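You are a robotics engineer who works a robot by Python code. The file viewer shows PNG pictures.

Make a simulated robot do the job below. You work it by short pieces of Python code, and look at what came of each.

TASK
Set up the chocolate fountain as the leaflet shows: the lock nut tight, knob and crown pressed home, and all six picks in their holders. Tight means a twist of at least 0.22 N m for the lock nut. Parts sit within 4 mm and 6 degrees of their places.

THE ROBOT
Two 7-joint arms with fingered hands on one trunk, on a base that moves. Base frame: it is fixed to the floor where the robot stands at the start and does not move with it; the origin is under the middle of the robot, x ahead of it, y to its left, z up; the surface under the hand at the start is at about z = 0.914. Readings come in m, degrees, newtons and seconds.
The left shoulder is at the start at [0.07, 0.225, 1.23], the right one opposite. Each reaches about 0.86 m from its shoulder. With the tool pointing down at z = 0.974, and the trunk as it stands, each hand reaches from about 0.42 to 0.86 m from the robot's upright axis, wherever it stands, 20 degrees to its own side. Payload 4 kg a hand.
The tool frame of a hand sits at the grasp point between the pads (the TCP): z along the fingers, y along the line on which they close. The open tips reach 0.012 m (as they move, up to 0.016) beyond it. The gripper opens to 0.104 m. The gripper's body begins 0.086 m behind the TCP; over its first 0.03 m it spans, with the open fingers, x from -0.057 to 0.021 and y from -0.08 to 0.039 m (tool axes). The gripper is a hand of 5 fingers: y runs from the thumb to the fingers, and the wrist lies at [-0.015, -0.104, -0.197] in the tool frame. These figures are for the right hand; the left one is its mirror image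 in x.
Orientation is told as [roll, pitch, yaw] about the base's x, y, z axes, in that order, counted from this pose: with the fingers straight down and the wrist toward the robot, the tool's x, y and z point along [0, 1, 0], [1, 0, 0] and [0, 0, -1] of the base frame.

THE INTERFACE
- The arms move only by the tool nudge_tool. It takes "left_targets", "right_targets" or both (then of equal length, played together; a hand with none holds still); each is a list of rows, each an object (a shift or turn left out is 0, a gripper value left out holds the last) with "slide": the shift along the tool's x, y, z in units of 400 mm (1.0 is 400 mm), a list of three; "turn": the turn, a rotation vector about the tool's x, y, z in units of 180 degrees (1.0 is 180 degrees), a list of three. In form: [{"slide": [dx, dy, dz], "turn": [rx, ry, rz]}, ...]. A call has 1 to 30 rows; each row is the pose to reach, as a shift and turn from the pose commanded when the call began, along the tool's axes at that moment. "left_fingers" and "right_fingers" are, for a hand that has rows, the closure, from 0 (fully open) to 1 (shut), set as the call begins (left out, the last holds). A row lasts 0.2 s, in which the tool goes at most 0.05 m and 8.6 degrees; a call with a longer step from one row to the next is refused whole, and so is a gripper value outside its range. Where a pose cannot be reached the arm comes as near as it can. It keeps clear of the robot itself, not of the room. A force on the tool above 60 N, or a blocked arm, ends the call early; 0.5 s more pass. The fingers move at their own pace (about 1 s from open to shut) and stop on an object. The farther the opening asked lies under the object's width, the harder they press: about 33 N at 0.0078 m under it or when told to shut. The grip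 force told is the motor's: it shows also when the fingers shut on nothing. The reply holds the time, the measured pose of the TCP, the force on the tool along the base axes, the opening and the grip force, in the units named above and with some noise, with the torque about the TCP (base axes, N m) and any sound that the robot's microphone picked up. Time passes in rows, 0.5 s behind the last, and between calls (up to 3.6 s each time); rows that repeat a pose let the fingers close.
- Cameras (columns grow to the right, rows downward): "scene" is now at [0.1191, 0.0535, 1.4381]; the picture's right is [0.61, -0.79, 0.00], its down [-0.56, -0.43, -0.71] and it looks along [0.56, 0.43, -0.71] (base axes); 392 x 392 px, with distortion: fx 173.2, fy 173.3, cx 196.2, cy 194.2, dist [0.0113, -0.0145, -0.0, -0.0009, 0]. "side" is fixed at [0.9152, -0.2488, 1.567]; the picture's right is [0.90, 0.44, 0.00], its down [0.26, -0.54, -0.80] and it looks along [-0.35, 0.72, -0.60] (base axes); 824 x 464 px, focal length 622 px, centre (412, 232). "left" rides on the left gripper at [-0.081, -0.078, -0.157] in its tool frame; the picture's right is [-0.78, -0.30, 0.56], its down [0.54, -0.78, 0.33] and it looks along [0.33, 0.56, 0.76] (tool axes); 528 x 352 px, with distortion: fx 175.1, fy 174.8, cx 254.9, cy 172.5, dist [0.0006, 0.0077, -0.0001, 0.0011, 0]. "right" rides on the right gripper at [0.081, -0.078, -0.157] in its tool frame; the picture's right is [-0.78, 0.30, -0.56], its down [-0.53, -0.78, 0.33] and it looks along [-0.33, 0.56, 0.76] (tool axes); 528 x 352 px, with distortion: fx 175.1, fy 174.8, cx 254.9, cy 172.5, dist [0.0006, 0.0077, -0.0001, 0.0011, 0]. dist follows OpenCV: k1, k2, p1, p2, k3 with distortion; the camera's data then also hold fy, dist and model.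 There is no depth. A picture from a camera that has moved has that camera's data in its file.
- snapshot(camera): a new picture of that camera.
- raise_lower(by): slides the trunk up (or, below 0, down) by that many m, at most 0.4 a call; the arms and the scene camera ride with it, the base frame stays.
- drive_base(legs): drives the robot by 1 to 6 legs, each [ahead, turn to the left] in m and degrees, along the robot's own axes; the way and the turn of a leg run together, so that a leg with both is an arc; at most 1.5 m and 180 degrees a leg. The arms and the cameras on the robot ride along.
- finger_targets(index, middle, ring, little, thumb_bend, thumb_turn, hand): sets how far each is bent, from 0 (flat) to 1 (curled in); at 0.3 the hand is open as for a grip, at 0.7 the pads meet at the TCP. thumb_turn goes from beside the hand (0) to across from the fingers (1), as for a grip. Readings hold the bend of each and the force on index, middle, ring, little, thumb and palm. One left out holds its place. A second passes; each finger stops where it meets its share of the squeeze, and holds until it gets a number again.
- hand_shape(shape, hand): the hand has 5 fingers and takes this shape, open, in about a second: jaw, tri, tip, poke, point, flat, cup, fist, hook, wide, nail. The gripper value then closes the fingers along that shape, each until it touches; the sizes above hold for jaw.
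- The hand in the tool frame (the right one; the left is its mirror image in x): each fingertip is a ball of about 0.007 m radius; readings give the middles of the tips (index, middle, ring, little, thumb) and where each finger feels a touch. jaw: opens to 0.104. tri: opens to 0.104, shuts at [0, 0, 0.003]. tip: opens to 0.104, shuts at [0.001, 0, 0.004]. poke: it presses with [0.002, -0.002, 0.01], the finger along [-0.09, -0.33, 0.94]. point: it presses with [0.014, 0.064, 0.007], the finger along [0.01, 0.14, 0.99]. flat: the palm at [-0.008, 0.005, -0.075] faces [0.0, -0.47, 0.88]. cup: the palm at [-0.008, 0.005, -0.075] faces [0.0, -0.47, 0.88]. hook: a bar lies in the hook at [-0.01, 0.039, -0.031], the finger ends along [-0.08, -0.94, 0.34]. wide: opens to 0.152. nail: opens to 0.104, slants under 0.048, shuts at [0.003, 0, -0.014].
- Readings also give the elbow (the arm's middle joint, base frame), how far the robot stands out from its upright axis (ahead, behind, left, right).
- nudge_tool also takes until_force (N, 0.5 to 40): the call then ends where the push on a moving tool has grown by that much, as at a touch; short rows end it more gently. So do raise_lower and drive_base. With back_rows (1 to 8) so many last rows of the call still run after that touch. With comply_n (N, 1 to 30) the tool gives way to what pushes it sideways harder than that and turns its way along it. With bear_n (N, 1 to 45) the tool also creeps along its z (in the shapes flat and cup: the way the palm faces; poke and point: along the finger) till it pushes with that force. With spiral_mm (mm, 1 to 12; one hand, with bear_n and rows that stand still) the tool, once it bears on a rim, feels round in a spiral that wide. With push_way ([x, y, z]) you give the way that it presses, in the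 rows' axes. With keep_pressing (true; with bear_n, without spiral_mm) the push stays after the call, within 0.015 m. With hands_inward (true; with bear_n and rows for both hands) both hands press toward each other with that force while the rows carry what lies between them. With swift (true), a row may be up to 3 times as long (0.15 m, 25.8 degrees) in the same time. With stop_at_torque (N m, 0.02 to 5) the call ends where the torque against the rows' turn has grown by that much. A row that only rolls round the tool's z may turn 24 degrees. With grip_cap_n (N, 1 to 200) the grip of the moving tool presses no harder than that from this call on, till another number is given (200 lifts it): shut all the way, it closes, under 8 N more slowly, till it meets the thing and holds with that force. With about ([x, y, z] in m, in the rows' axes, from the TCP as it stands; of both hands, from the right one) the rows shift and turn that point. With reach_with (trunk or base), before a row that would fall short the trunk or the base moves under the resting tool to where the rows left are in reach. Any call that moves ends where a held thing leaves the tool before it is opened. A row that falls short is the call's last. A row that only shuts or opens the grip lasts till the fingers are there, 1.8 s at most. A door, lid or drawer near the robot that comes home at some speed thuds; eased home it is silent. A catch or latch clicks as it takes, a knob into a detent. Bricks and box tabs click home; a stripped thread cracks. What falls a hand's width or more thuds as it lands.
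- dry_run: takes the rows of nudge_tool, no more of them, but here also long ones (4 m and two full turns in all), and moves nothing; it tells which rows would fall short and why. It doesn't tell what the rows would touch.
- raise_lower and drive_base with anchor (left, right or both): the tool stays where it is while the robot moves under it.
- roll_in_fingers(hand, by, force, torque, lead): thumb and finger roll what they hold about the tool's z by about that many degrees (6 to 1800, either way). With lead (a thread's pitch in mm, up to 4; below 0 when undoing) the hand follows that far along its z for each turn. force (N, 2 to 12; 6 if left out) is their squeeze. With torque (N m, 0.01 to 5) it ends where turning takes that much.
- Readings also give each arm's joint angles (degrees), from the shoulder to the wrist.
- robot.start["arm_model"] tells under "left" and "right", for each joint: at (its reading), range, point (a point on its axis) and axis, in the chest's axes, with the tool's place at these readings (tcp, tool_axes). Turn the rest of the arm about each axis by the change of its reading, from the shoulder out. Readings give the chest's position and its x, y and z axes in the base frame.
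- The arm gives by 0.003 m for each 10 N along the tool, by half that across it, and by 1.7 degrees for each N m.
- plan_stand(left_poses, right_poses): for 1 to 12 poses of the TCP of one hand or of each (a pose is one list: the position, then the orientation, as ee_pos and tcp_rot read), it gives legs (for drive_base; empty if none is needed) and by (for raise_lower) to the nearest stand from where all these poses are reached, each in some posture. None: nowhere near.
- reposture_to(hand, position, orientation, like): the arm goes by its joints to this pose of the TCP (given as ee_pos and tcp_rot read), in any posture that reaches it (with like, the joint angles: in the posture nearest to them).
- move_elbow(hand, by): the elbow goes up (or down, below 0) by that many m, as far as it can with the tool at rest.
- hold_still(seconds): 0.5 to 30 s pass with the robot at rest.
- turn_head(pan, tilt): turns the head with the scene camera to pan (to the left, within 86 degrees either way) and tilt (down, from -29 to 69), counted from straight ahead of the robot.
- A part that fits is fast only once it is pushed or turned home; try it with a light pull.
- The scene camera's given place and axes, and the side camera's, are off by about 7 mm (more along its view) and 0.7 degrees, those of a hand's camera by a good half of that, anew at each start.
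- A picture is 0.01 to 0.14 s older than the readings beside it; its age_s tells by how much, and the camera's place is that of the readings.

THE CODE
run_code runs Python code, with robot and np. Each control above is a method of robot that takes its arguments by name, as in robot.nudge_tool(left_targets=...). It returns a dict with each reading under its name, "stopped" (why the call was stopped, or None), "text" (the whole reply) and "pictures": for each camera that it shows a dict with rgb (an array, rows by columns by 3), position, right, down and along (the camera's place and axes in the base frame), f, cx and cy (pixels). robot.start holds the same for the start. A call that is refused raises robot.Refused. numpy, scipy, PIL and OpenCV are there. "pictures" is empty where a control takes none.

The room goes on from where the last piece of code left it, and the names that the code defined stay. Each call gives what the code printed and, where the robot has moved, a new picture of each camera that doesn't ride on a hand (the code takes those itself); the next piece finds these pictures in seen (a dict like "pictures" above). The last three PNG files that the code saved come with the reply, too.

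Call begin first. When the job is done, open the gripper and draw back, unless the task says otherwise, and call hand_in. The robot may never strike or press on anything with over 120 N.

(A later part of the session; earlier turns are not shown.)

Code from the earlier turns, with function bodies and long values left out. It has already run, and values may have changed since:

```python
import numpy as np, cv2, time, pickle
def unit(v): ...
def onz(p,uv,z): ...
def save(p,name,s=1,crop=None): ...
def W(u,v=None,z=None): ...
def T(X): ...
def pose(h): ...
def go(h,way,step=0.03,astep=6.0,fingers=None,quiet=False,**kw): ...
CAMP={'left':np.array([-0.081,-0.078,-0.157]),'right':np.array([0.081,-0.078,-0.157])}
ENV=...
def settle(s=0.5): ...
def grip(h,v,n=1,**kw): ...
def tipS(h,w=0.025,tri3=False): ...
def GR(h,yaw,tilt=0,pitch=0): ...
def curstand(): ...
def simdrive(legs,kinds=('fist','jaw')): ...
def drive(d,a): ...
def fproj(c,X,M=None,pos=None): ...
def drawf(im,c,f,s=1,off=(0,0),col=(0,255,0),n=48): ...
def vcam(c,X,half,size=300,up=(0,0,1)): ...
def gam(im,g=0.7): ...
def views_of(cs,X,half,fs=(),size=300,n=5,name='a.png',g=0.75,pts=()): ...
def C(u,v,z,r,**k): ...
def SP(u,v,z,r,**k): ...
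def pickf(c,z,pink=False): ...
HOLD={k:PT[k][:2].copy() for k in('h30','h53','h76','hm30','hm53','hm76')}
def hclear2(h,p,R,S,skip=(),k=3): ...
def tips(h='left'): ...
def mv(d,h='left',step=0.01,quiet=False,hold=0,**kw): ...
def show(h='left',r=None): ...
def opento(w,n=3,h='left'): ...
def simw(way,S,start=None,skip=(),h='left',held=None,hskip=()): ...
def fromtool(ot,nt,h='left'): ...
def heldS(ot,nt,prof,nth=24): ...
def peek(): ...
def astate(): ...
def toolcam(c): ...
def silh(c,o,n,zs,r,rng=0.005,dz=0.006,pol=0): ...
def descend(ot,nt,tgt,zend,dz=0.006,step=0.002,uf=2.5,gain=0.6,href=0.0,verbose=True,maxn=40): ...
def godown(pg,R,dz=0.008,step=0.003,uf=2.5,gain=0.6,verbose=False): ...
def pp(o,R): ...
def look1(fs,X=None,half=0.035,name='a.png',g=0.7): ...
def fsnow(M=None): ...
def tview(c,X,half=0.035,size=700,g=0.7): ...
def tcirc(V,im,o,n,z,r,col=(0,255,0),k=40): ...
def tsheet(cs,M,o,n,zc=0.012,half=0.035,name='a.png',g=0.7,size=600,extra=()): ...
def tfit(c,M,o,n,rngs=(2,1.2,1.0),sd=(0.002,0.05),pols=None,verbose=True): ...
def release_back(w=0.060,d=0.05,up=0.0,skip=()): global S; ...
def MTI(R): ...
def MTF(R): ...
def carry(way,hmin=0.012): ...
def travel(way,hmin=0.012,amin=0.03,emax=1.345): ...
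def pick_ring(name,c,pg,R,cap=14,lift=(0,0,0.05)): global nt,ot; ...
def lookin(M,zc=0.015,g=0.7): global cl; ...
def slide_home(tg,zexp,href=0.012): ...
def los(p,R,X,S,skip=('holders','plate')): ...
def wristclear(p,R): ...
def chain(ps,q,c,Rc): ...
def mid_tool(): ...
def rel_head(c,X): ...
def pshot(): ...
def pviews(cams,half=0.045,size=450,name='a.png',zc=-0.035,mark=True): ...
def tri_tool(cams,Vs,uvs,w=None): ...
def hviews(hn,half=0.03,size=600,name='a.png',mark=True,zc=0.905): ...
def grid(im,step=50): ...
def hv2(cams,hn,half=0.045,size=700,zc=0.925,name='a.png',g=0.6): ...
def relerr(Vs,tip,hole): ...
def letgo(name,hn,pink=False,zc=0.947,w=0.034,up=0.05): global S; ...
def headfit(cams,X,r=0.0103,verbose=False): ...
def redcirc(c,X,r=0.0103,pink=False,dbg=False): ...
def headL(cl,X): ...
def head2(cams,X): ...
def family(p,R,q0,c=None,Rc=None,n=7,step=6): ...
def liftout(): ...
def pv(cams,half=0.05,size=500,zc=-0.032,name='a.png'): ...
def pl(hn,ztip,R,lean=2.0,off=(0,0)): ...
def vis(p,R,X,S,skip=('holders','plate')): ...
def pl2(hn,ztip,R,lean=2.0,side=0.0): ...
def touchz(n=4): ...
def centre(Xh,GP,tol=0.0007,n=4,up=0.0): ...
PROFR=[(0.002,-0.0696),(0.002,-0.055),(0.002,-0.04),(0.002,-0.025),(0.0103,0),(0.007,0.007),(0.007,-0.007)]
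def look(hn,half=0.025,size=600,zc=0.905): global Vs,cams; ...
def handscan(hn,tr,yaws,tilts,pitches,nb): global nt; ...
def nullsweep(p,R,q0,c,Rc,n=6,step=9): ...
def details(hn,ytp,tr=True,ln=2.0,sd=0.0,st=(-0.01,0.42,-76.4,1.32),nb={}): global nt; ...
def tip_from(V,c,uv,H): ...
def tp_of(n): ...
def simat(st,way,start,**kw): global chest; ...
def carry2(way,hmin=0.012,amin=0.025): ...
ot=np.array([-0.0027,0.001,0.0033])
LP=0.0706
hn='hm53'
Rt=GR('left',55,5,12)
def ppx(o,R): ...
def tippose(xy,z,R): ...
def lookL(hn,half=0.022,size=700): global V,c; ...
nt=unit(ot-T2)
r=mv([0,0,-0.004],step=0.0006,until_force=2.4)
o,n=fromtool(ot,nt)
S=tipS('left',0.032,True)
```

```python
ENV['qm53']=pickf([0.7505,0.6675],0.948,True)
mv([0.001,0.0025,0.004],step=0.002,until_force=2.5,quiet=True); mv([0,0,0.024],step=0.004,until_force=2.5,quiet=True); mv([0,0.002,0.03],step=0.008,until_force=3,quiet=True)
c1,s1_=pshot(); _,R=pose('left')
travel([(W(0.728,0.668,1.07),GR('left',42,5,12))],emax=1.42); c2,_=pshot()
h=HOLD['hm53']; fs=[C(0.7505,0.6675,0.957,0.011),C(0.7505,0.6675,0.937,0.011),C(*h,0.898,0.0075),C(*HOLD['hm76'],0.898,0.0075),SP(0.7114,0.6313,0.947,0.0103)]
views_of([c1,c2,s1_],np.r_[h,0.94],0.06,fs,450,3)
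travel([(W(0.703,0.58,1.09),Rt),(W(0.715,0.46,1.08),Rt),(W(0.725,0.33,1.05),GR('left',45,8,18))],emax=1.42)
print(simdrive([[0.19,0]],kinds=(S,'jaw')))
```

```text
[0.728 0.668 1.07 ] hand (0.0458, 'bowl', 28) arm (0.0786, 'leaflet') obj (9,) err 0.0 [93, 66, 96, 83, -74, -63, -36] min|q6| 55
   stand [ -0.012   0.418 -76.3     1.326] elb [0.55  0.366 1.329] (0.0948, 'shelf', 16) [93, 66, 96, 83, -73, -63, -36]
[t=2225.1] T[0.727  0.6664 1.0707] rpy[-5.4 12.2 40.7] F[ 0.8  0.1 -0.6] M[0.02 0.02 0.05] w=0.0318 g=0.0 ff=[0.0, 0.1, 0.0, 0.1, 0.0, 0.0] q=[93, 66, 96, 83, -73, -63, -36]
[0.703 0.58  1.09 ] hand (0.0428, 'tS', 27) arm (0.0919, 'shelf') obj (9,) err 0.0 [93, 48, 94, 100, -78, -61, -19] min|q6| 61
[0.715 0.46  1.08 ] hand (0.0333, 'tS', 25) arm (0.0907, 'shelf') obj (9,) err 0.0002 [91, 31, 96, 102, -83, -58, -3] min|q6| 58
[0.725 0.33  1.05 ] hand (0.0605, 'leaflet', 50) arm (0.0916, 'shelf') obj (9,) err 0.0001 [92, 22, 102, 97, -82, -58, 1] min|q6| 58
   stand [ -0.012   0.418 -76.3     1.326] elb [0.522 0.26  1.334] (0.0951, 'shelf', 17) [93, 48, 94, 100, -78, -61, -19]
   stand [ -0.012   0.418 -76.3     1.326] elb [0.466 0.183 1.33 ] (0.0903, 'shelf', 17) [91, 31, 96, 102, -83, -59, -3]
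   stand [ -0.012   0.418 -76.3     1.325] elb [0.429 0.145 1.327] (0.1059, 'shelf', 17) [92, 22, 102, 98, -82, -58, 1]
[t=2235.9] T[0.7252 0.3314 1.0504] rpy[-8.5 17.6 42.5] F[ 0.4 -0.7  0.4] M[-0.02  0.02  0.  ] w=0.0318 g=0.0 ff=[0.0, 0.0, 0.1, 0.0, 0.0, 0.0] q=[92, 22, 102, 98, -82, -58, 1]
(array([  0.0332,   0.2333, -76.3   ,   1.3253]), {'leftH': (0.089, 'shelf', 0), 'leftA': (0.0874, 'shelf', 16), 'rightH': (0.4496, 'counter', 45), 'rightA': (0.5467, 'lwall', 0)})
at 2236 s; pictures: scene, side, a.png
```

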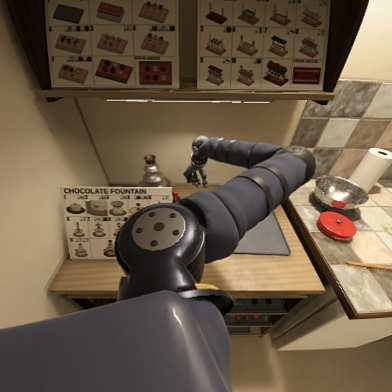

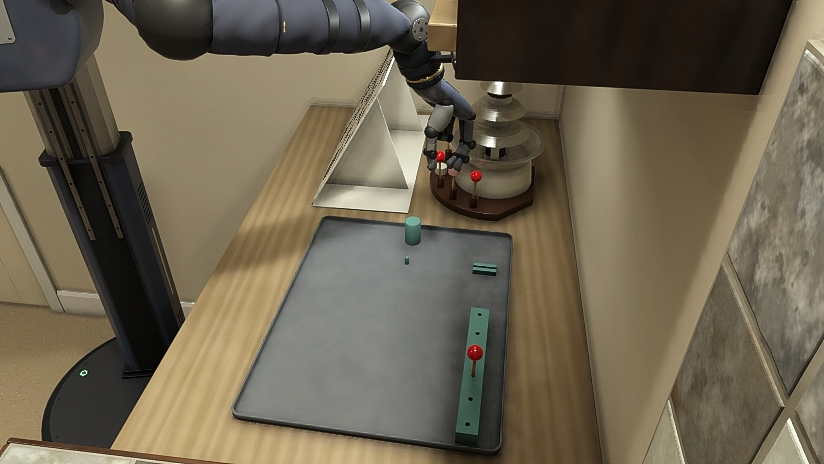

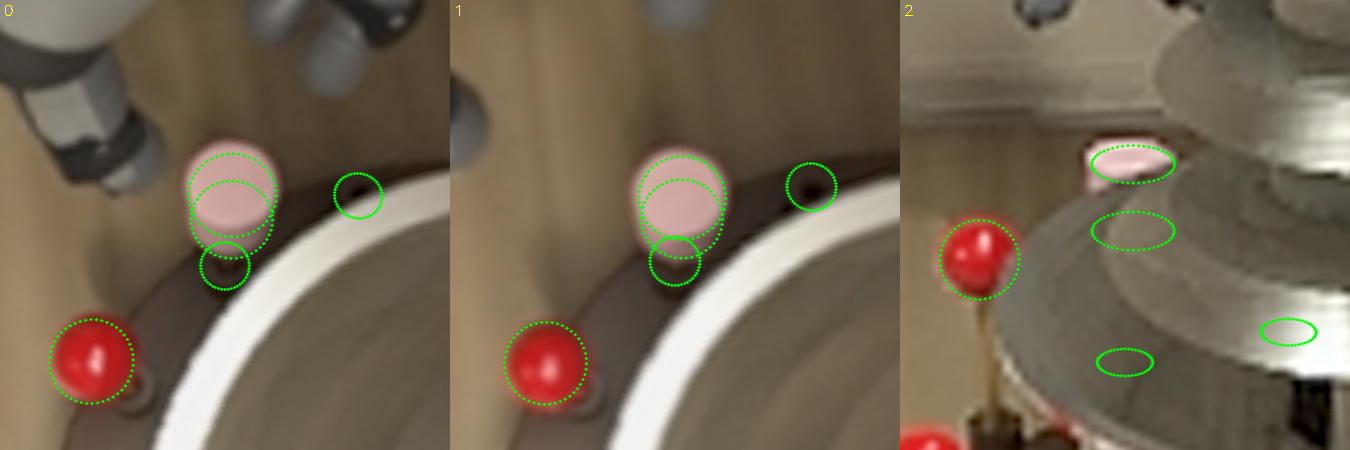

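```python
ENV['qm53']=pickf([0.7498,0.669],0.948,True)
drive(0.185,0); settle(); astate(); opento(0.04,2); S=tipS('left',0.04,True)
Rg=GR('left',25,12,22); Xh=np.array([0.7956,0.0415,0.9337]); GP3=np.array([-0.002,0.0018,0.0038]); pg=W(Xh)-Rg@GP3
travel([(pg+[0,0,0.08],GR('left',32,11,21)),(pg+[0,0,0.045],Rg)],emax=1.36)
cams=pshot(); print(head2(cams,Xh))
godown(pg,Rg,dz=0.012,step=0.004); opento(0.034,2); cams=centre(Xh,GP3)
views_of(cams,Xh,0.04,[SP(*Xh,0.0103)],600,2,pts=tips()[[0,1,4]])
```

```text
[  0.0298   0.2382 -76.2      1.3259] None stops so far: 2
   stand [  0.03    0.238 -76.2     1.326] elb [ 0.473 -0.034  1.33 ] (0.0881, 'shelf', 16) [92, 21, 102, 98, -82, -58, 1]
[0.794 0.044 1.017] hand (0.0559, 'r4', 36) arm (0.0886, 'shelf') obj (9,) err 0.0002 [89, 20, 106, 83, -80, -57, 2] min|q6| 57
[0.794 0.044 0.982] hand (0.0242, 'r4', 36) arm (0.1146, 'shelf') obj (9,) err 0.0 [86, 23, 111, 80, -75, -56, -7] min|q6| 56
   stand [  0.03    0.238 -76.2     1.32 ] elb [ 0.463 -0.039  1.318] (0.1072, 'shelf', 15) [91, 20, 106, 84, -81, -57, 2]
   stand [  0.03    0.238 -76.2     1.319] elb [ 0.482 -0.025  1.297] (0.1319, 'shelf', 13) [87, 23, 110, 80, -76, -57, -8]
[t=2243.3] T[0.7952 0.0435 0.9829] rpy[-13.1  21.4  20. ] F[ 0.2  0.2 -0.7] M[ 0.02 -0.06 -0.01] w=0.0401 g=0.2 ff=[0.1, 0.1, 0.1, 0.1, 0.1, 0.0] q=[87, 23, 110, 80, -76, -57, -8]
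(array([0.7954, 0.0406, 0.935 ]), array([0.0003, 0.0003]))
  end err [1.4 0.5 0.8]
  head in tool [-3.7  1.7  3.4] TCP z 0.9366
  head in tool [-2.7  1.5  4.1] TCP z 0.9374
  head in tool [-1.6  1.9  3.5] TCP z 0.9372
at 2261 s; pictures: scene, side, a.png
```

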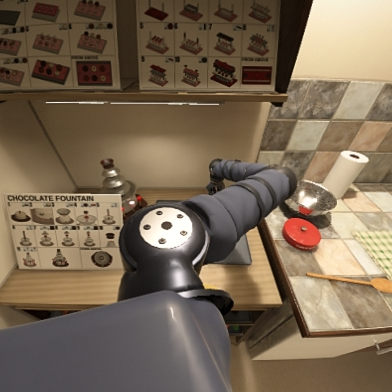

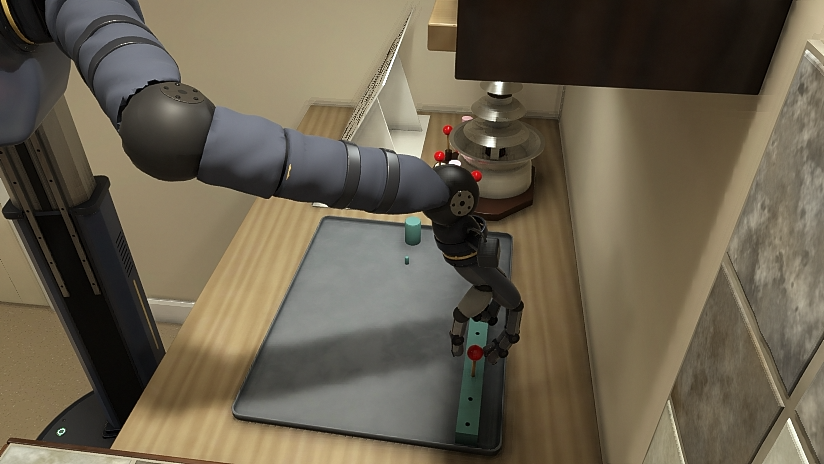

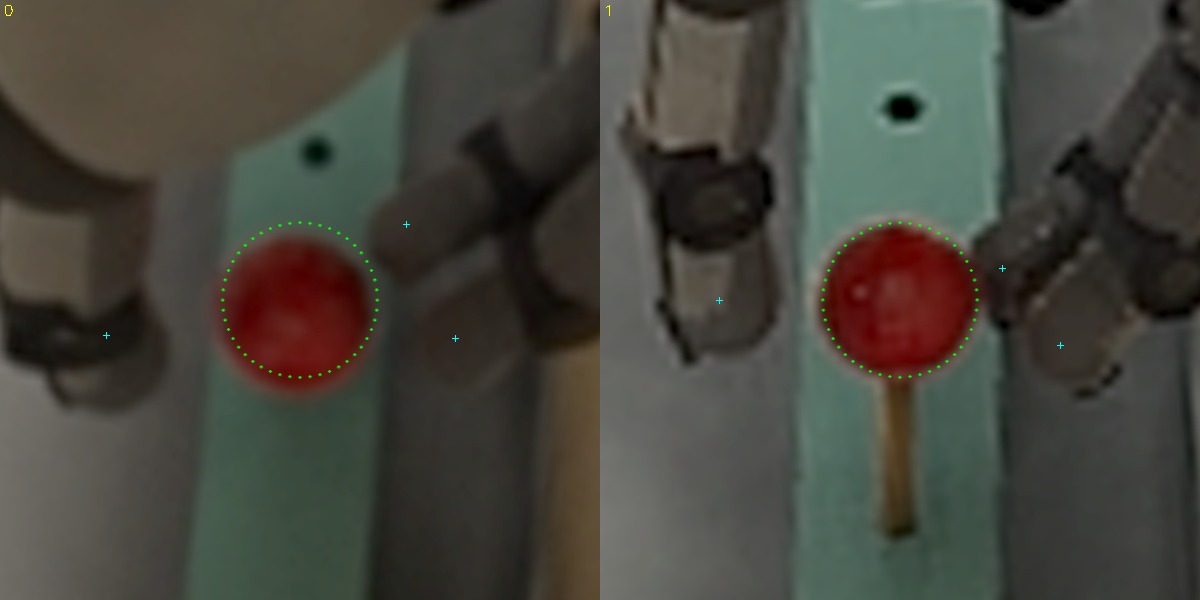

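```python
def headvis(t,pi):
    n=GR('left',0,t,pi).T@np.array([0,0,1.]); o=np.array([-0.001,0.0015,0.0035]); X=o-n*0.0706; cam=CAMP['left']; d=unit(X-cam)
    return round((np.linalg.norm(np.cross(o-cam,d))-0.0103)*1000,1)
print([(g,headvis(*g)) for g in ((14,3),(2,28),(5,7),(19,1),(12,22))])
ot=np.array([-0.0005,0.0015,0.0035]); LP=0.0706
rs=[]
for t in (-2,2,6,10,14):
  for p in (0,5,10,15,20,28,36):
    hv=headvis(t,p)
    if hv<4.5: continue
    for y in (14,20,26,32,38):
        r=details('hm76',(y,t,p),ln=2.5,nb={'n':ENV['qm53']})
        if r[2]: rs.append(((y,t,p),hv)+r)
rs=[r for r in rs if r[3][0]>2 and r[3][1]>2]
rs.sort(key=lambda r:-min(r[2]['bowl'],r[2]['col']/2.5,r[2]['leaflet']/3,r[4][0]/4,r[2]['n']*2))
for r in rs[:14]: print(r)
```

```text
[((14, 3), np.float64(11.4)), ((2, 28), np.float64(9.5)), ((5, 7), np.float64(13.5)), ((19, 1), np.float64(11.3)), ((12, 22), np.float64(1.2))]
((20, 10, 15), np.float64(5.7), {'bowl': 10, 'col': 29, 'leaflet': 76, 'n': 5}, (9.7, 8.4), (55, [104, 96, 122, 39, -101, -51, -42]))
((26, 10, 15), np.float64(5.7), {'bowl': 11, 'col': 24, 'leaflet': 73, 'n': 5}, (9.7, 7.7), (55, [102, 94, 122, 43, -99, -49, -38]))
((14, 14, 10), np.float64(6.3), {'bowl': 9, 'col': 40, 'leaflet': 56, 'n': 5}, (5.0, 12.5), (40, [106, 97, 120, 41, -89, -54, -55]))
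((32, 10, 15), np.float64(5.7), {'bowl': 12, 'col': 21, 'leaflet': 71, 'n': 5}, (9.7, 7.1), (56, [100, 92, 122, 46, -97, -47, -33]))
((14, 6, 10), np.float64(11.1), {'bowl': 9, 'col': 26, 'leaflet': 66, 'n': 4}, (12.1, 5.3), (52, [101, 91, 121, 48, -89, -48, -57]))
((14, 6, 15), np.float64(8.6), {'bowl': 8, 'col': 20, 'leaflet': 85, 'n': 6}, (13.1, 5.6), (60, [103, 95, 123, 38, -104, -51, -46]))
((14, 10, 10), np.float64(8.5), {'bowl': 9, 'col': 38, 'leaflet': 61, 'n': 4}, (8.6, 8.9), (46, [103, 94, 120, 45, -89, -51, -56]))
((14, 10, 15), np.float64(5.7), {'bowl': 8, 'col': 33, 'leaflet': 80, 'n': 6}, (9.7, 9.2), (54, [107, 99, 121, 34, -104, -54, -45]))
((38, 10, 15), np.float64(5.7), {'bowl': 9, 'col': 19, 'leaflet': 70, 'n': 5}, (9.7, 6.8), (56, [156, 90, 66, 49, -97, -45, -28]))
((14, 6, 20), np.float64(6.8), {'bowl': 8, 'col': 17, 'leaflet': 103, 'n': 7}, (12.4, 6.0), (58, [112, 102, 125, 23, -125, -56, -32]))
((38, 6, 20), np.float64(6.8), {'bowl': 9, 'col': 16, 'leaflet': 95, 'n': 7}, (12.3, 5.8), (67, [100, 94, 128, 38, -117, -48, -14]))
((20, 6, 10), np.float64(11.1), {'bowl': 10, 'col': 18, 'leaflet': 64, 'n': 3}, (12.1, 3.9), (53, [148, 89, 74, 51, -90, -45, -52]))
((20, 6, 15), np.float64(8.6), {'bowl': 10, 'col': 15, 'leaflet': 82, 'n': 5}, (13.1, 4.8), (61, [101, 93, 123, 42, -103, -49, -41]))
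((20, 10, 10), np.float64(8.5), {'bowl': 10, 'col': 31, 'leaflet': 58, 'n': 3}, (8.6, 7.5), (47, [102, 92, 120, 49, -87, -49, -53]))
at 2261 s; pictures: none, as the robot has not moved
```

```python
Rg=GR('left',22,9,14); settle(); pg=W(Xh)-Rg@GP3+W(0,-0.001,0)
go('left',[(pg,Rg)],step=0.002,astep=2,until_force=3,quiet=True)
cams=centre(Xh,GP3)
views_of(cams,Xh-[0,0,0.01],0.045,[SP(*Xh,0.0103)],600,2,pts=tips()[[0,1,4]])
```

```text
head in tool [-2.5  1.3  5.1] TCP z 0.9386
  head in tool [-2.7  1.7  3.3] TCP z 0.9369
  head in tool [-1.3  1.2  3.4] TCP z 0.937
  head in tool [-1.6  2.3  4.8] TCP z 0.9386
at 2273 s; pictures: scene, side, a.png
```

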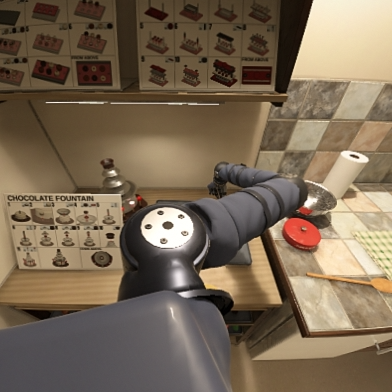

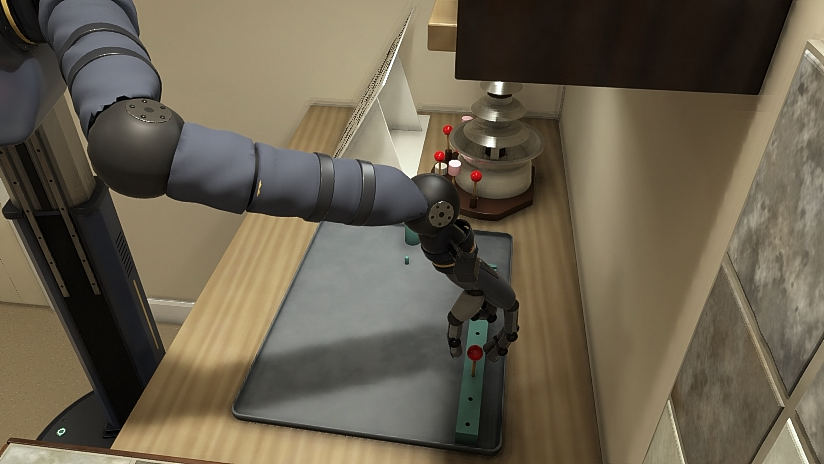

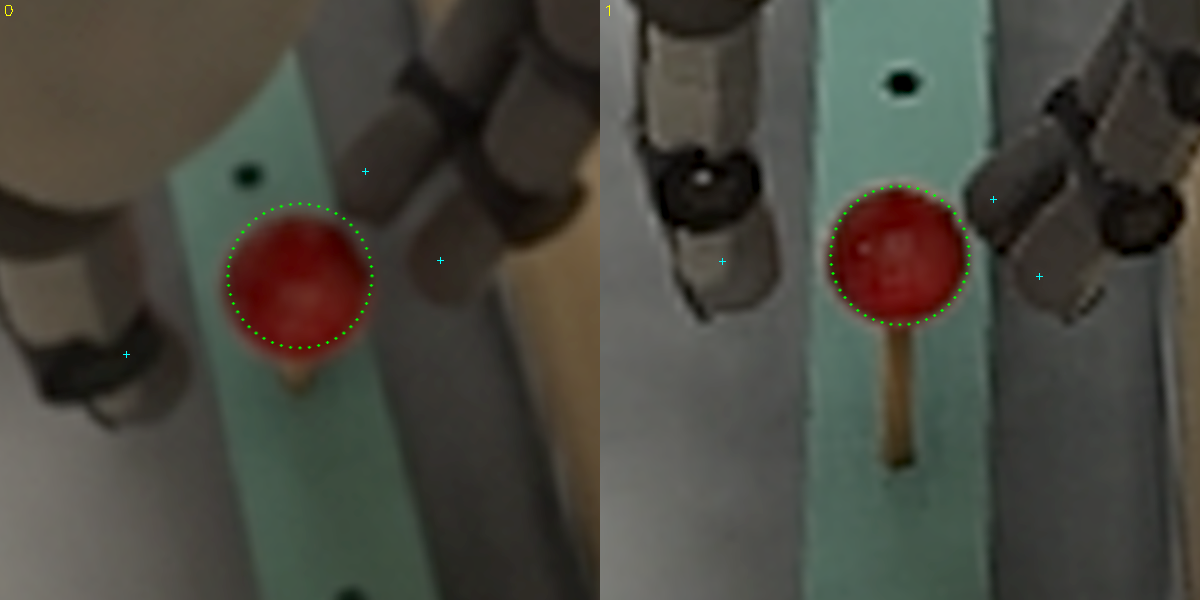

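```python
mv([0.0007,0,-0.0008],step=0.001,hold=1,quiet=True); cams=centre(Xh,GP3,tol=0.0009,n=3)
grip('left',0.76,2,grip_cap_n=7); grip('left',1.0,6,grip_cap_n=7); print(touchz())
mv([0,0,0.008],step=0.002,hold=1,quiet=True); print(touchz()); mv([0,0,0.006],step=0.002,hold=1,quiet=True); print(touchz()); settle(10); print(touchz())
cams=pshot(); c=cams[0]; X2=Xh+[0,0,0.014]; P,r=head2(cams,X2); print(P,r,c['tR'].T@(W(P)-c['tp']))
views_of(cams,X2-[0,0,0.01],0.05,[SP(*X2,0.0103)],500,2,pts=tips()[[0,1,4]])
```

```text
head in tool [-2.3  1.8  3.5] TCP z 0.9372
([[-5.9, 9.0, 2.8], [5.8, 9.0, 2.9], [0.2, -10.3, 2.8]], 0.0149, [3.2, 3.6, 0.0, 0.1, 6.3, 0.0])
([[-5.9, 8.8, 3.2], [5.8, 9.0, 3.0], [-0.2, -9.8, 2.8]], 0.0149, [3.1, 3.7, 0.0, 0.1, 6.2, 0.1])
([[-5.7, 8.0, 3.1], [5.8, 8.5, 3.3], [0.2, -10.0, 3.1]], 0.0137, [2.6, 2.9, 0.0, 0.1, 5.7, 0.1])
([[-6.8, 8.0, 3.1], [6.1, 7.8, 2.8], [0.2, -10.1, 2.9]], 0.0137, [3.2, 2.4, 0.0, 0.0, 6.0, 0.0])
[0.7933 0.0405 0.9488] [0. 0.] [-0.0019 -0.0004  0.0028]
at 2302 s; pictures: scene, side, a.png
```

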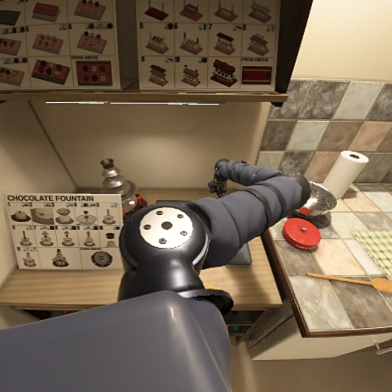

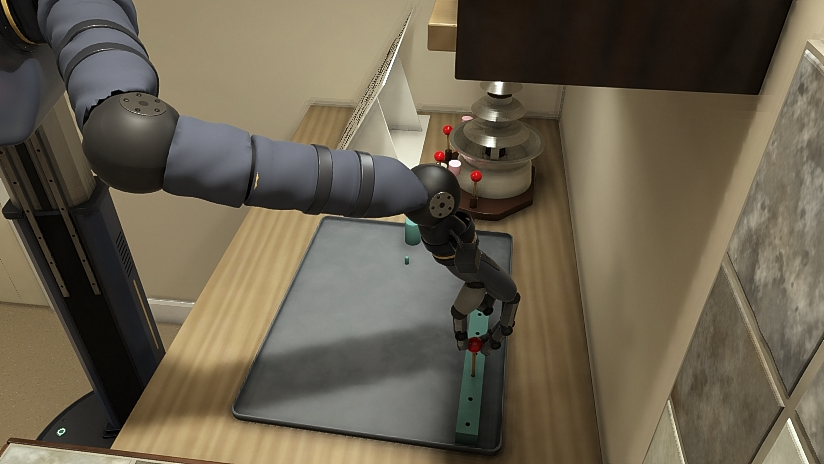

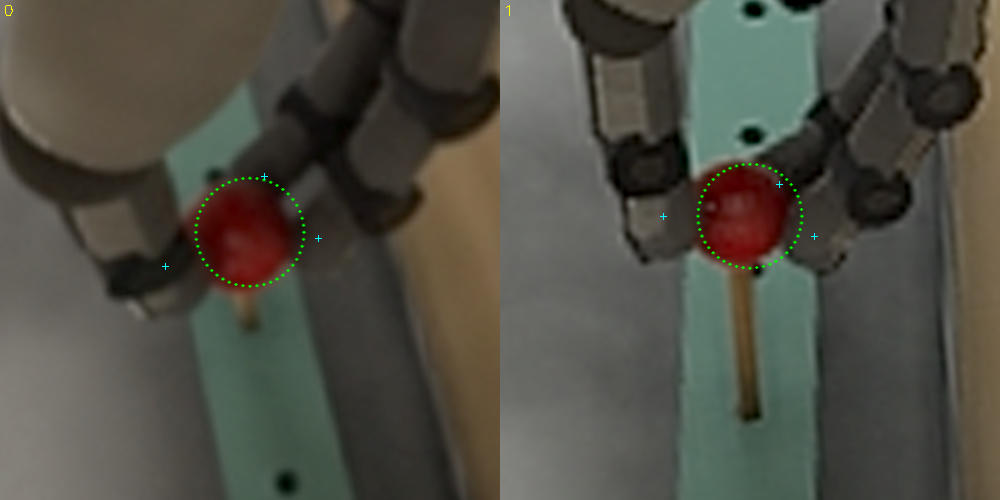

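```python
ENV.pop('r4',None)
mv([0,0,0.015],step=0.004,until_force=4,quiet=True); mv([0,0,0.05],step=0.008,quiet=True); settle(); show()
ot=np.array([-0.001,0.0005,0.003]); nt=pose('left')[1].T@np.array([0,0,1.]); LP=0.0706
HS=heldS(ot,nt,PROFR,12); S=tipS('left',0.016,True)
carry2([(W(0.75,0.12,1.02),GR('left',25,9,14))]); cA=pshot()
carry2([(W(0.73,0.16,1.01),GR('left',62,9,14)),(W(0.72,0.18,1.0),GR('left',100,9,14))]); cB=pshot()
cams=cA+cB; Vs=pv(cams); print(touchz(2))
```

```text
[t=2305.3] T[0.7937 0.0417 1.0165] rpy[-9.  14.  19.6] F[-0.5 -0.5  0. ] M[ 0.02  0.02 -0.03] w=0.0155 g=6.8 ff=[4.3, 3.6, 0.1, 0.1, 5.8, 0.1] q=[90, 17, 105, 86, -78, -53, -9]
   >> ['left_touch: [[-0.006, 0.0082, 0.0015], [0.005, 0.0085, 0.0031], -, -, [-0.0009, -0.0101, 0.0035]]']
[0.75 0.12 1.02] hand (0.118, 'rack', 36) arm (0.1165, 'shelf') obj (0.0604, 'rack') err 0.0002 [92, 17, 106, 102, -70, -55, -25] min|q6| 53
   stand [  0.03    0.238 -76.2     1.316] elb [ 0.452 -0.048  1.321] (0.1297, 'shelf', 16) [92, 17, 106, 103, -69, -55, -25]
[t=2307.9] T[0.7503 0.1211 1.0197] rpy[-9.3 13.7 22.6] F[-0.1  0.3 -0.8] M[ 0.01  0.01 -0.03] w=0.0141 g=7.0 ff=[3.8, 2.3, 0.0, 0.1, 6.2, 0.1] q=[92, 17, 106, 103, -69, -55, -25]
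   >> ['left_touch: [[-0.0071, 0.0092, 0.0025], [0.0054, 0.009, 0.003], -, -, [0.0001, -0.0099, 0.0032]]']
[0.73 0.16 1.01] hand (0.1112, 'rack', 36) arm (0.1292, 'shelf') obj (0.0536, 'rack') err 0.0 [91, 14, 107, 106, -84, -48, 18] min|q6| 48
[0.72 0.18 1.  ] hand (0.1012, 'rack', 36) arm (0.1458, 'shelf') obj (0.0526, 'rack') err 0.0 [86, 14, 106, 100, -102, -58, 70] min|q6| 48
   stand [  0.03    0.238 -76.2     1.319] elb [ 0.436 -0.059  1.318] (0.1485, 'shelf', 16) [91, 14, 108, 107, -83, -47, 18]
   stand [  0.03    0.238 -76.2     1.324] elb [ 0.439 -0.056  1.293] (0.1471, 'shelf', 16) [85, 14, 107, 100, -101, -58, 70]
[t=2316.2] T[0.7193 0.1813 0.999 ] rpy[-9.3 13.8 98.1] F[-0.4  0.6  0. ] M[-0.03  0.01  0.02] w=0.0143 g=7.0 ff=[4.3, 2.5, 0.0, 0.0, 5.7, 0.0] q=[85, 14, 107, 100, -101, -58, 70]
   >> ['left_touch: [[-0.0068, 0.0092, 0.003], [0.0059, 0.009, 0.0023], -, -, [0.0006, -0.0106, 0.0024]]']
([[-6.0, 9.3, 3.3], [6.2, 9.1, 3.0], [0.1, -10.6, 3.1]], 0.0143, [4.2, 2.6, 0.0, 0.0, 5.9, 0.0])
at 2319 s; pictures: scene, side, a.png
```

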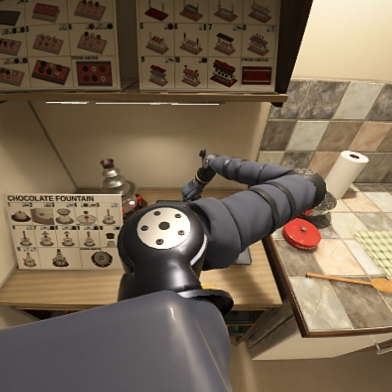

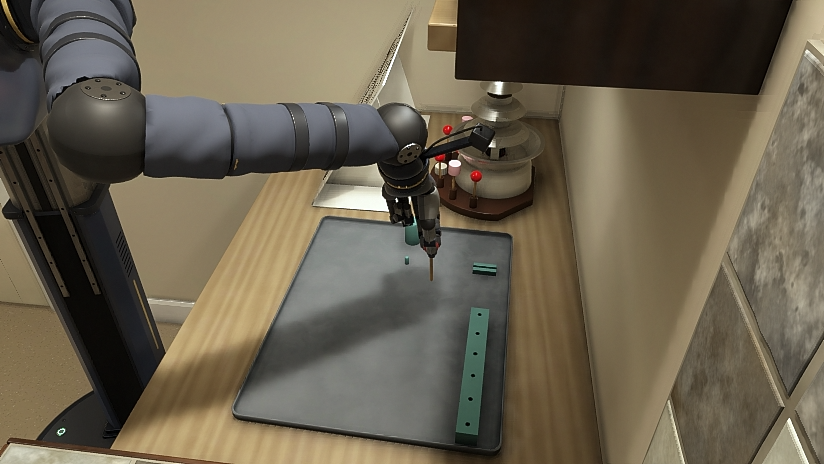

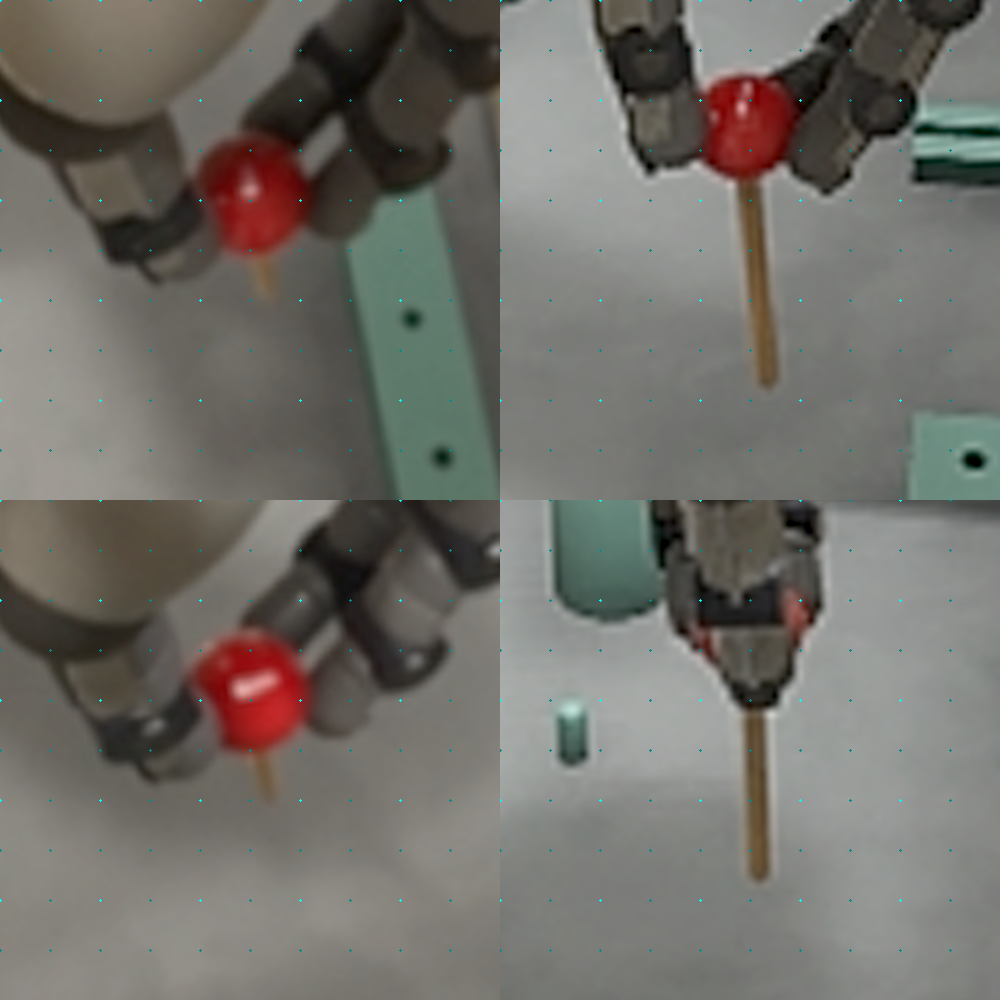

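```python
H,rh=tri_tool(cams,Vs,[(251,193),(245,126),(251,192),(250,123)]); Tp,rt=tri_tool(cams,Vs,[(267,296),(267,385),(269,296),(258,378)])
print(H,rh,Tp,rt,np.linalg.norm(H-Tp),tp_of(unit(H-Tp)))
ot=H; nt=unit(H-Tp); HS=heldS(ot,nt,PROFR,12); hn='hm76'
for y in (14,20,26):
    for ln,sd in ((2.5,0),(3,-1.5),(3,1.5)):
        Rh=GR('left',y,8,17); P=pl2(hn,0.878,Rh,ln,sd)
        print(y,ln,sd,min(hclear2('left',*pl2(hn,z,Rh,ln,sd),S,(),3) for z in (0.88,0.89,0.9)),hclear2('left',*P,tipS('left',0.028,True),(),3),vis(*pl2(hn,0.9,Rh,ln,sd),np.r_[HOLD[hn],0.898],S))
Rh=GR('left',20,8,17); Rt=GR('left',55,7,17)
w0=ppx([0.775,0.16,1.06],Rt); st0=simw([w0],S,held=HS)
s1=curstand(); hd=np.radians(s1[2]); dvec=-0.21*np.array([np.cos(hd),np.sin(hd),0]); s2=s1+[dvec[0],dvec[1],0,0]; print(s2)
st1=(st0[0]+W(dvec),st0[1],st0[2])
way=[ppx([0.718,0.47,1.08],Rt),ppx([0.703,0.58,1.09],Rt),ppx([0.728,0.675,1.08],GR('left',40,7,17)),pl2(hn,0.985,Rh,3,0),pl2(hn,0.91,Rh,3,0)]
st2=simat(s2,way,st1); _=simat(s2,[pl2(hn,0.878,Rh,2,0)],st2,hskip=('holders','plate'))
```

```text
[-0.0014  0.0003  0.0025] [0.0004 0.0007 0.0004 0.0001] [0.0078 0.0207 0.0689] [0.0001 0.0005 0.0005 0.0004] 0.0700882979286228 (np.float64(7.6), np.float64(17.1))
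14 2.5 0 [(8.9, 'bowl', 28), (18.5, 'qm53', 58), (32.6, 'crown', 13)] [(7.5, 'qm53', 57), (15.6, 'bowl', 26), (23.6, 'crown', 13)] (np.float64(12.3), 7.2)
14 3 -1.5 [(9.7, 'bowl', 28), (20.4, 'qm53', 58), (33.7, 'crown', 13)] [(10.0, 'qm53', 57), (17.1, 'bowl', 26), (24.4, 'crown', 13)] (np.float64(12.3), 7.8)
14 3 1.5 [(9.2, 'bowl', 28), (17.0, 'qm53', 58), (36.1, 'crown', 13)] [(5.8, 'qm53', 57), (15.4, 'bowl', 26), (27.9, 'crown', 13)] (np.float64(12.2), 7.8)
20 2.5 0 [(10.5, 'bowl', 28), (18.2, 'qm53', 58), (29.6, 'crown', 13)] [(6.5, 'qm53', 57), (16.8, 'bowl', 57), (19.8, 'crown', 13)] (np.float64(12.3), 6.6)
20 3 -1.5 [(11.5, 'bowl', 28), (20.1, 'qm53', 58), (31.6, 'crown', 13)] [(9.0, 'qm53', 57), (17.5, 'bowl', 57), (21.8, 'crown', 13)] (np.float64(12.3), 7.4)
20 3 1.5 [(9.3, 'qm53', 57), (15.7, 'bowl', 27), (23.4, 'crown', 13)] [(4.6, 'qm53', 57), (17.7, 'bowl', 57), (23.0, 'crown', 13)] (np.float64(12.2), 7.0)
26 2.5 0 [(10.8, 'qm53', 57), (14.8, 'bowl', 57), (17.5, 'crown', 13)] [(5.9, 'qm53', 57), (14.5, 'bowl', 57), (17.0, 'crown', 13)] (np.float64(12.3), 6.1)
26 3 -1.5 [(13.2, 'qm53', 57), (15.8, 'bowl', 57), (20.9, 'crown', 13)] [(8.4, 'qm53', 57), (15.4, 'bowl', 57), (20.4, 'crown', 13)] (np.float64(12.3), 7.2)
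26 3 1.5 [(8.7, 'qm53', 57), (15.3, 'bowl', 57), (19.4, 'crown', 13)] [(3.9, 'qm53', 57), (15.1, 'bowl', 57), (18.9, 'crown', 13)] (np.float64(12.2), 6.3)
[0.774 0.161 1.062] hand (0.0749, 'shelf', 0) arm (0.072, 'shelf') obj (0.0537, 'rack') err 0.0 [97, 22, 102, 96, -94, -54, 15] min|q6| 53
[ -0.0203   0.4422 -76.2      1.3238]
[0.717 0.471 1.082] hand (0.0498, 'tS', 24) arm (0.0825, 'shelf') obj (0.0507, 'q53') err 0.0002 [102, 34, 97, 99, -90, -55, -2] min|q6| 54
[0.702 0.581 1.092] hand (0.0339, 'crown', 22) arm (0.0827, 'shelf') obj (0.05, 'bowl') err 0.0002 [106, 48, 91, 97, -86, -58, -17] min|q6| 55
[0.727 0.677 1.082] hand (0.0465, 'tS', 26) arm (0.0762, 'shelf') obj (0.0503, 'bowl') err 0.0 [109, 68, 86, 79, -83, -64, -34] min|q6| 59
[0.792 0.689 1.058] hand (0.0568, 'tM', 28) arm (0.0687, 'shelf') obj (0.0252, 'bowl') err 0.0 [111, 84, 88, 47, -84, -68, -37] min|q6| 65
[0.792 0.689 0.983] hand (0.0134, 'bowl', 28) arm (0.077, 'shelf') obj (0.0114, 'holders') err 0.0 [118, 90, 100, 41, -98, -56, -37] min|q6| 56
[0.792 0.688 0.951] hand (0.0104, 'qm53', 57) arm (0.06, 'leaflet') obj (0.0119, 'bowl') err 0.0 [123, 94, 104, 37, -108, -50, -35] min|q6| 50
at 2319 s; pictures: none, as the robot has not moved
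```

```python
carry2([ppx([0.75,0.17,1.03],GR('left',75,8,16)),w0]); print(simdrive([[-0.21,0]],kinds=(S,'jaw'))); drive(-0.21,0)
Rh=GR('left',17,8,17)
way=[ppx([0.718,0.47,1.08],Rt),ppx([0.701,0.58,1.09],Rt),ppx([0.728,0.675,1.08],GR('left',40,7,17)),pl2(hn,0.975,Rh,3,-1.5)]
carry2(way)
cams=pshot(); c=cams[0]
V=vcam(c,c['tp']+c['tR']@(ot-nt*0.05),0.045,700); im=grid(gam(V['rgb'],0.55))
for k in ('hm53','hm76'): drawf(im,V,C(*HOLD[k],0.898,0.0075),n=12)
for z in (0.0,-LP):
    a=fproj(V,c['tp']+c['tR']@(ot+nt*z)); print(z,a.round())
save(im,'a.png')
```

```text
[0.748 0.171 1.032] hand (0.1049, 'rack', 36) arm (0.11, 'shelf') obj (0.0527, 'rack') err 0.0 [92, 18, 105, 100, -95, -53, 38] min|q6| 53
[0.774 0.161 1.062] hand (0.0749, 'shelf', 0) arm (0.0721, 'shelf') obj (0.0814, 'rack') err 0.0 [97, 22, 102, 96, -93, -54, 15] min|q6| 53
   stand [  0.03    0.238 -76.2     1.315] elb [ 0.455 -0.048  1.331] (0.1077, 'shelf', 16) [94, 18, 104, 100, -98, -53, 38]
   stand [  0.03    0.238 -76.2     1.315] elb [ 0.476 -0.028  1.355] (0.0739, 'shelf', 16) [98, 22, 101, 96, -95, -54, 15]
[t=2325.2] T[0.7725 0.1598 1.06  ] rpy[-6.9 16.7 52.4] F[ 0.3  0.3 -0.1] M[ 0.    0.01 -0.03] w=0.0131 g=7.1 ff=[4.1, 2.7, 0.1, 0.1, 6.0, 0.0] q=[98, 22, 101, 96, -95, -54, 15]
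   >> ['left_touch: [[-0.0061, 0.0097, 0.0028], [0.0056, 0.0089, 0.004], -, -, [0.0014, -0.0096, 0.0029]]']
(array([ -0.0203,   0.4422, -76.2   ,   1.3146]), {'leftH': (0.0765, 'leaflet', 9), 'leftA': (0.0759, 'shelf', 16), 'rightH': (0.4551, 'counter', 45), 'rightA': (0.5043, 'lwall', 0)})
[ -0.0234   0.4507 -76.1      1.3137] None left_touch: [[-0.0062, 0.009, 0.0028], [0.0055, 0.0093, 0.0029], -, -, [0.0, -0.0102, 0.0026]] | stops so far: 2
[0.717 0.471 1.082] hand (0.0498, 'tS', 24) arm (0.0823, 'shelf') obj (0.0506, 'q53') err 0.0002 [104, 33, 96, 99, -92, -55, -1] min|q6| 54
[0.7   0.581 1.092] hand (0.0348, 'tS', 24) arm (0.0828, 'shelf') obj (0.0503, 'bowl') err 0.0002 [108, 47, 89, 98, -88, -58, -16] min|q6| 55
[0.727 0.677 1.082] hand (0.048, 'tS', 26) arm (0.0763, 'shelf') obj (0.0506, 'bowl') err 0.0 [112, 66, 84, 80, -84, -64, -33] min|q6| 58
[0.794 0.689 1.048] hand (0.0542, 'tM', 28) arm (0.0714, 'shelf') obj (0.0189, 'bowl') err 0.0 [114, 85, 85, 43, -86, -70, -37] min|q6| 65
   stand [ -0.023   0.451 -76.1     1.312] elb [0.467 0.231 1.375] (0.083, 'shelf', 17) [104, 33, 96, 100, -92, -55, -1]
   stand [ -0.023   0.451 -76.1     1.312] elb [0.508 0.297 1.378] (0.0888, 'shelf', 17) [108, 46, 89, 99, -88, -58, -16]
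   stand [ -0.023   0.451 -76.1     1.316] elb [0.542 0.406 1.359] (0.0773, 'shelf', 16) [112, 67, 84, 80, -83, -65, -34]
   stand [ -0.023   0.451 -76.1     1.315] elb [0.537 0.505 1.319] (0.0739, 'shelf', 14) [113, 85, 86, 44, -86, -70, -37]
[t=2337.2] T[0.7942 0.6872 1.0488] rpy[-10.9  18.6  13.8] F[-0.7  0.4  0.2] M[-0.02  0.01 -0.03] w=0.014 g=7.0 ff=[4.2, 2.4, 0.0, 0.0, 5.7, 0.0] q=[113, 85, 86, 44, -86, -70, -37]
   >> ['left_touch: [[-0.0065, 0.009, 0.0042], [0.006, 0.0097, 0.0029], -, -, [0.0003, -0.0105, 0.0033]]']
0.0 [216. 325.]
-0.0706 [390. 357.]
at 2339 s; pictures: scene, side, a.png
```

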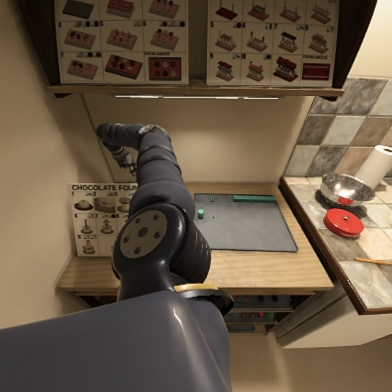

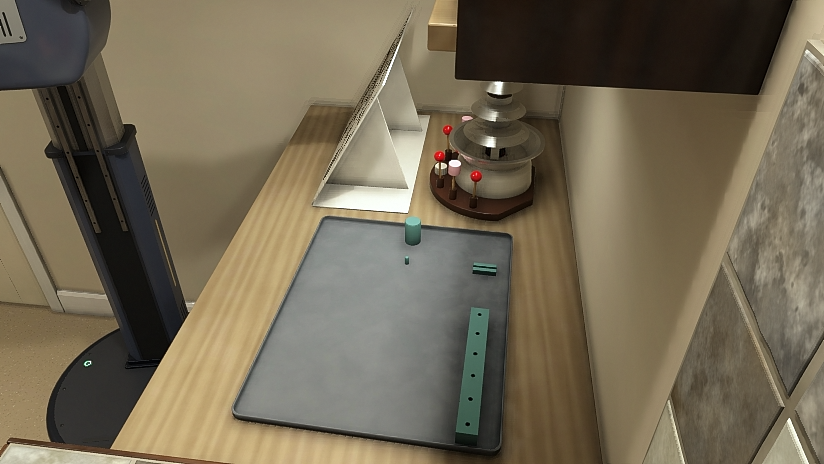

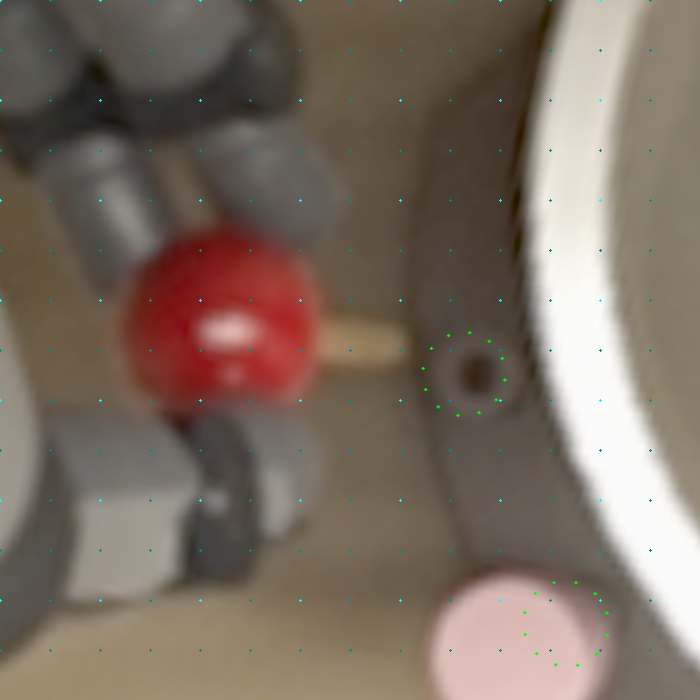

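```python
T2=tip_from(V,c,(394,346),ot); nt=unit(ot-T2); print(tp_of(nt)); HS=heldS(ot,nt,PROFR,12)
hole=T(onz(V,(476,375),0.899)); print(hole,HOLD[hn])
_,R=pose('left'); tg=0.6*hole[:2]+0.4*HOLD[hn]
print(hclear2('left',*tippose(tg,0.89,R),S,(),4))
carry2([tippose(tg,0.93,R)],hmin=0.008)
r=descend(ot,nt,tg,0.907+LP,dz=0.01,step=0.005,href=-LP,verbose=False)
lookL(hn); print('down',T(V['down']).round(2))
```

```text
(np.float64(6.8), np.float64(18.1))
[0.7924 0.6808 0.899 ] [0.7927 0.6833]
[(11.5, 'bowl', 28), (14.0, 'qm53', 58), (27.1, 'crown', 13), (39.4, 'tube', 13)]
[0.792 0.688 1.003] hand (0.0267, 'bowl', 28) arm (0.082, 'shelf') obj (0.0138, 'bowl') err 0.0 [117, 88, 94, 42, -94, -62, -38] min|q6| 62
   stand [ -0.023   0.451 -76.1     1.315] elb [0.533 0.521 1.308] (0.0957, 'leaflet', 12) [117, 88, 94, 41, -94, -62, -38]
[t=2341.2] T[0.7936 0.6904 1.0035] rpy[-11.1  18.7  13.9] F[-0.3  0.1 -0.6] M[ 0.04  0.02 -0.01] w=0.0143 g=7.6 ff=[4.3, 2.5, 0.0, 0.1, 5.9, 0.0] q=[117, 88, 94, 41, -94, -62, -38]
   >> ['left_touch: [[-0.0058, 0.0093, 0.0041], [0.0055, 0.0097, 0.0033], -, -, [0.0001, -0.01, 0.0028]]']
tip [0.7915 0.6816 0.9077] head [0.7911 0.6863 0.9781] hole px [349. 337.] px/mm 15.90909090909091 right [-0.   -0.98 -0.19] along [ 0.04  0.19 -0.98]
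[t=2346.3] T[0.791  0.6882 0.9803] rpy[-11.1  18.6  13.9] F[-0.3 -0.6  0. ] M[ 0.05 -0.04 -0.02] w=0.0143 g=7.0 ff=[4.2, 2.5, 0.0, 0.0, 5.9, 0.0] q=[120, 90, 97, 39, -99, -58, -38]
   >> ['left_touch: [[-0.0058, 0.0092, 0.0031], [0.0058, 0.0089, 0.0029], -, -, [-0.0005, -0.009, 0.0028]]']
down [-1.    0.01 -0.04]
at 2346 s; pictures: scene, side, a.png
```

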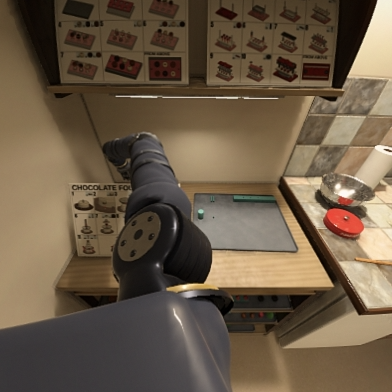

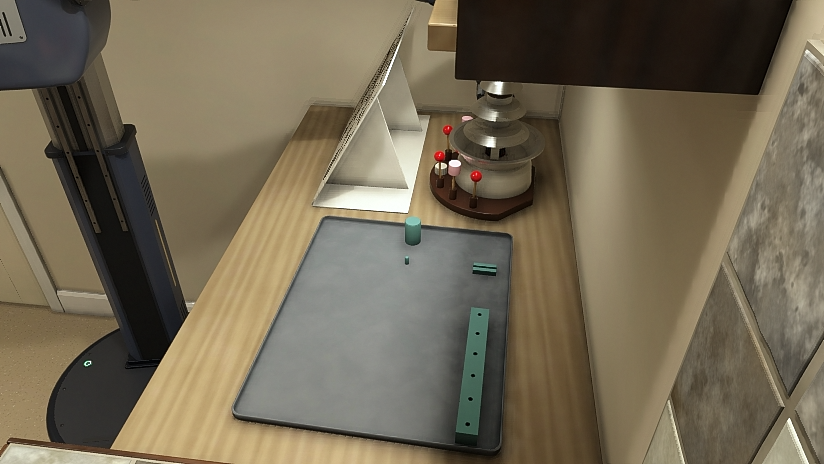

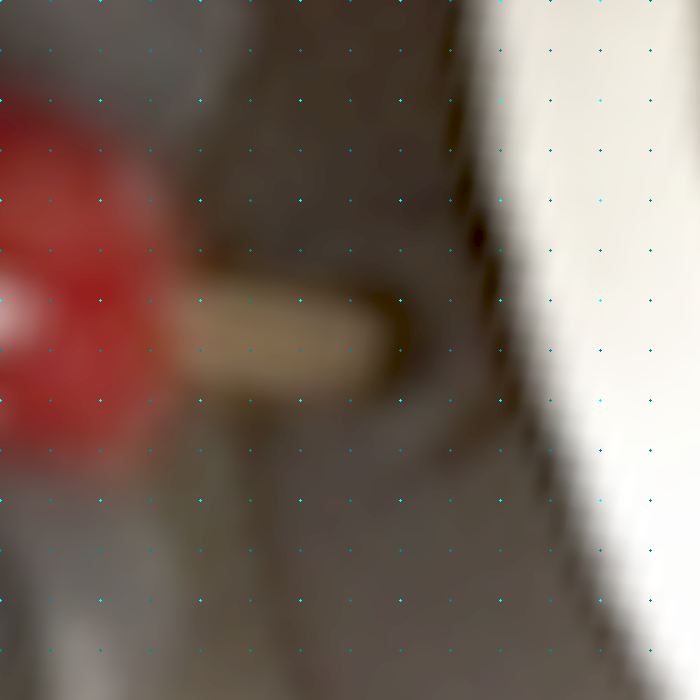

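```python
mv([0,-0.0002,-0.004],step=0.001,until_force=2.3,quiet=True); lookL(hn)
```

```text
tip [0.7919 0.6811 0.9026] head [0.7914 0.6858 0.973 ] hole px [327. 339.] px/mm 15.90909090909091 right [-0.   -0.98 -0.19] along [ 0.04  0.19 -0.98]
[t=2348.1] T[0.7914 0.6877 0.9752] rpy[-11.1  18.6  13.9] F[0.8 0.5 1. ] M[ 0.02 -0.01  0.  ] w=0.0143 g=6.8 ff=[4.3, 2.5, 0.1, 0.0, 6.0, 0.0] q=[120, 91, 98, 39, -100, -58, -37]
   >> ['left_touch: [[-0.0061, 0.0089, 0.0033], [0.0055, 0.0093, 0.0031], -, -, [0.0005, -0.01, 0.0031]]']
at 2348 s; pictures: scene, side, a.png
```

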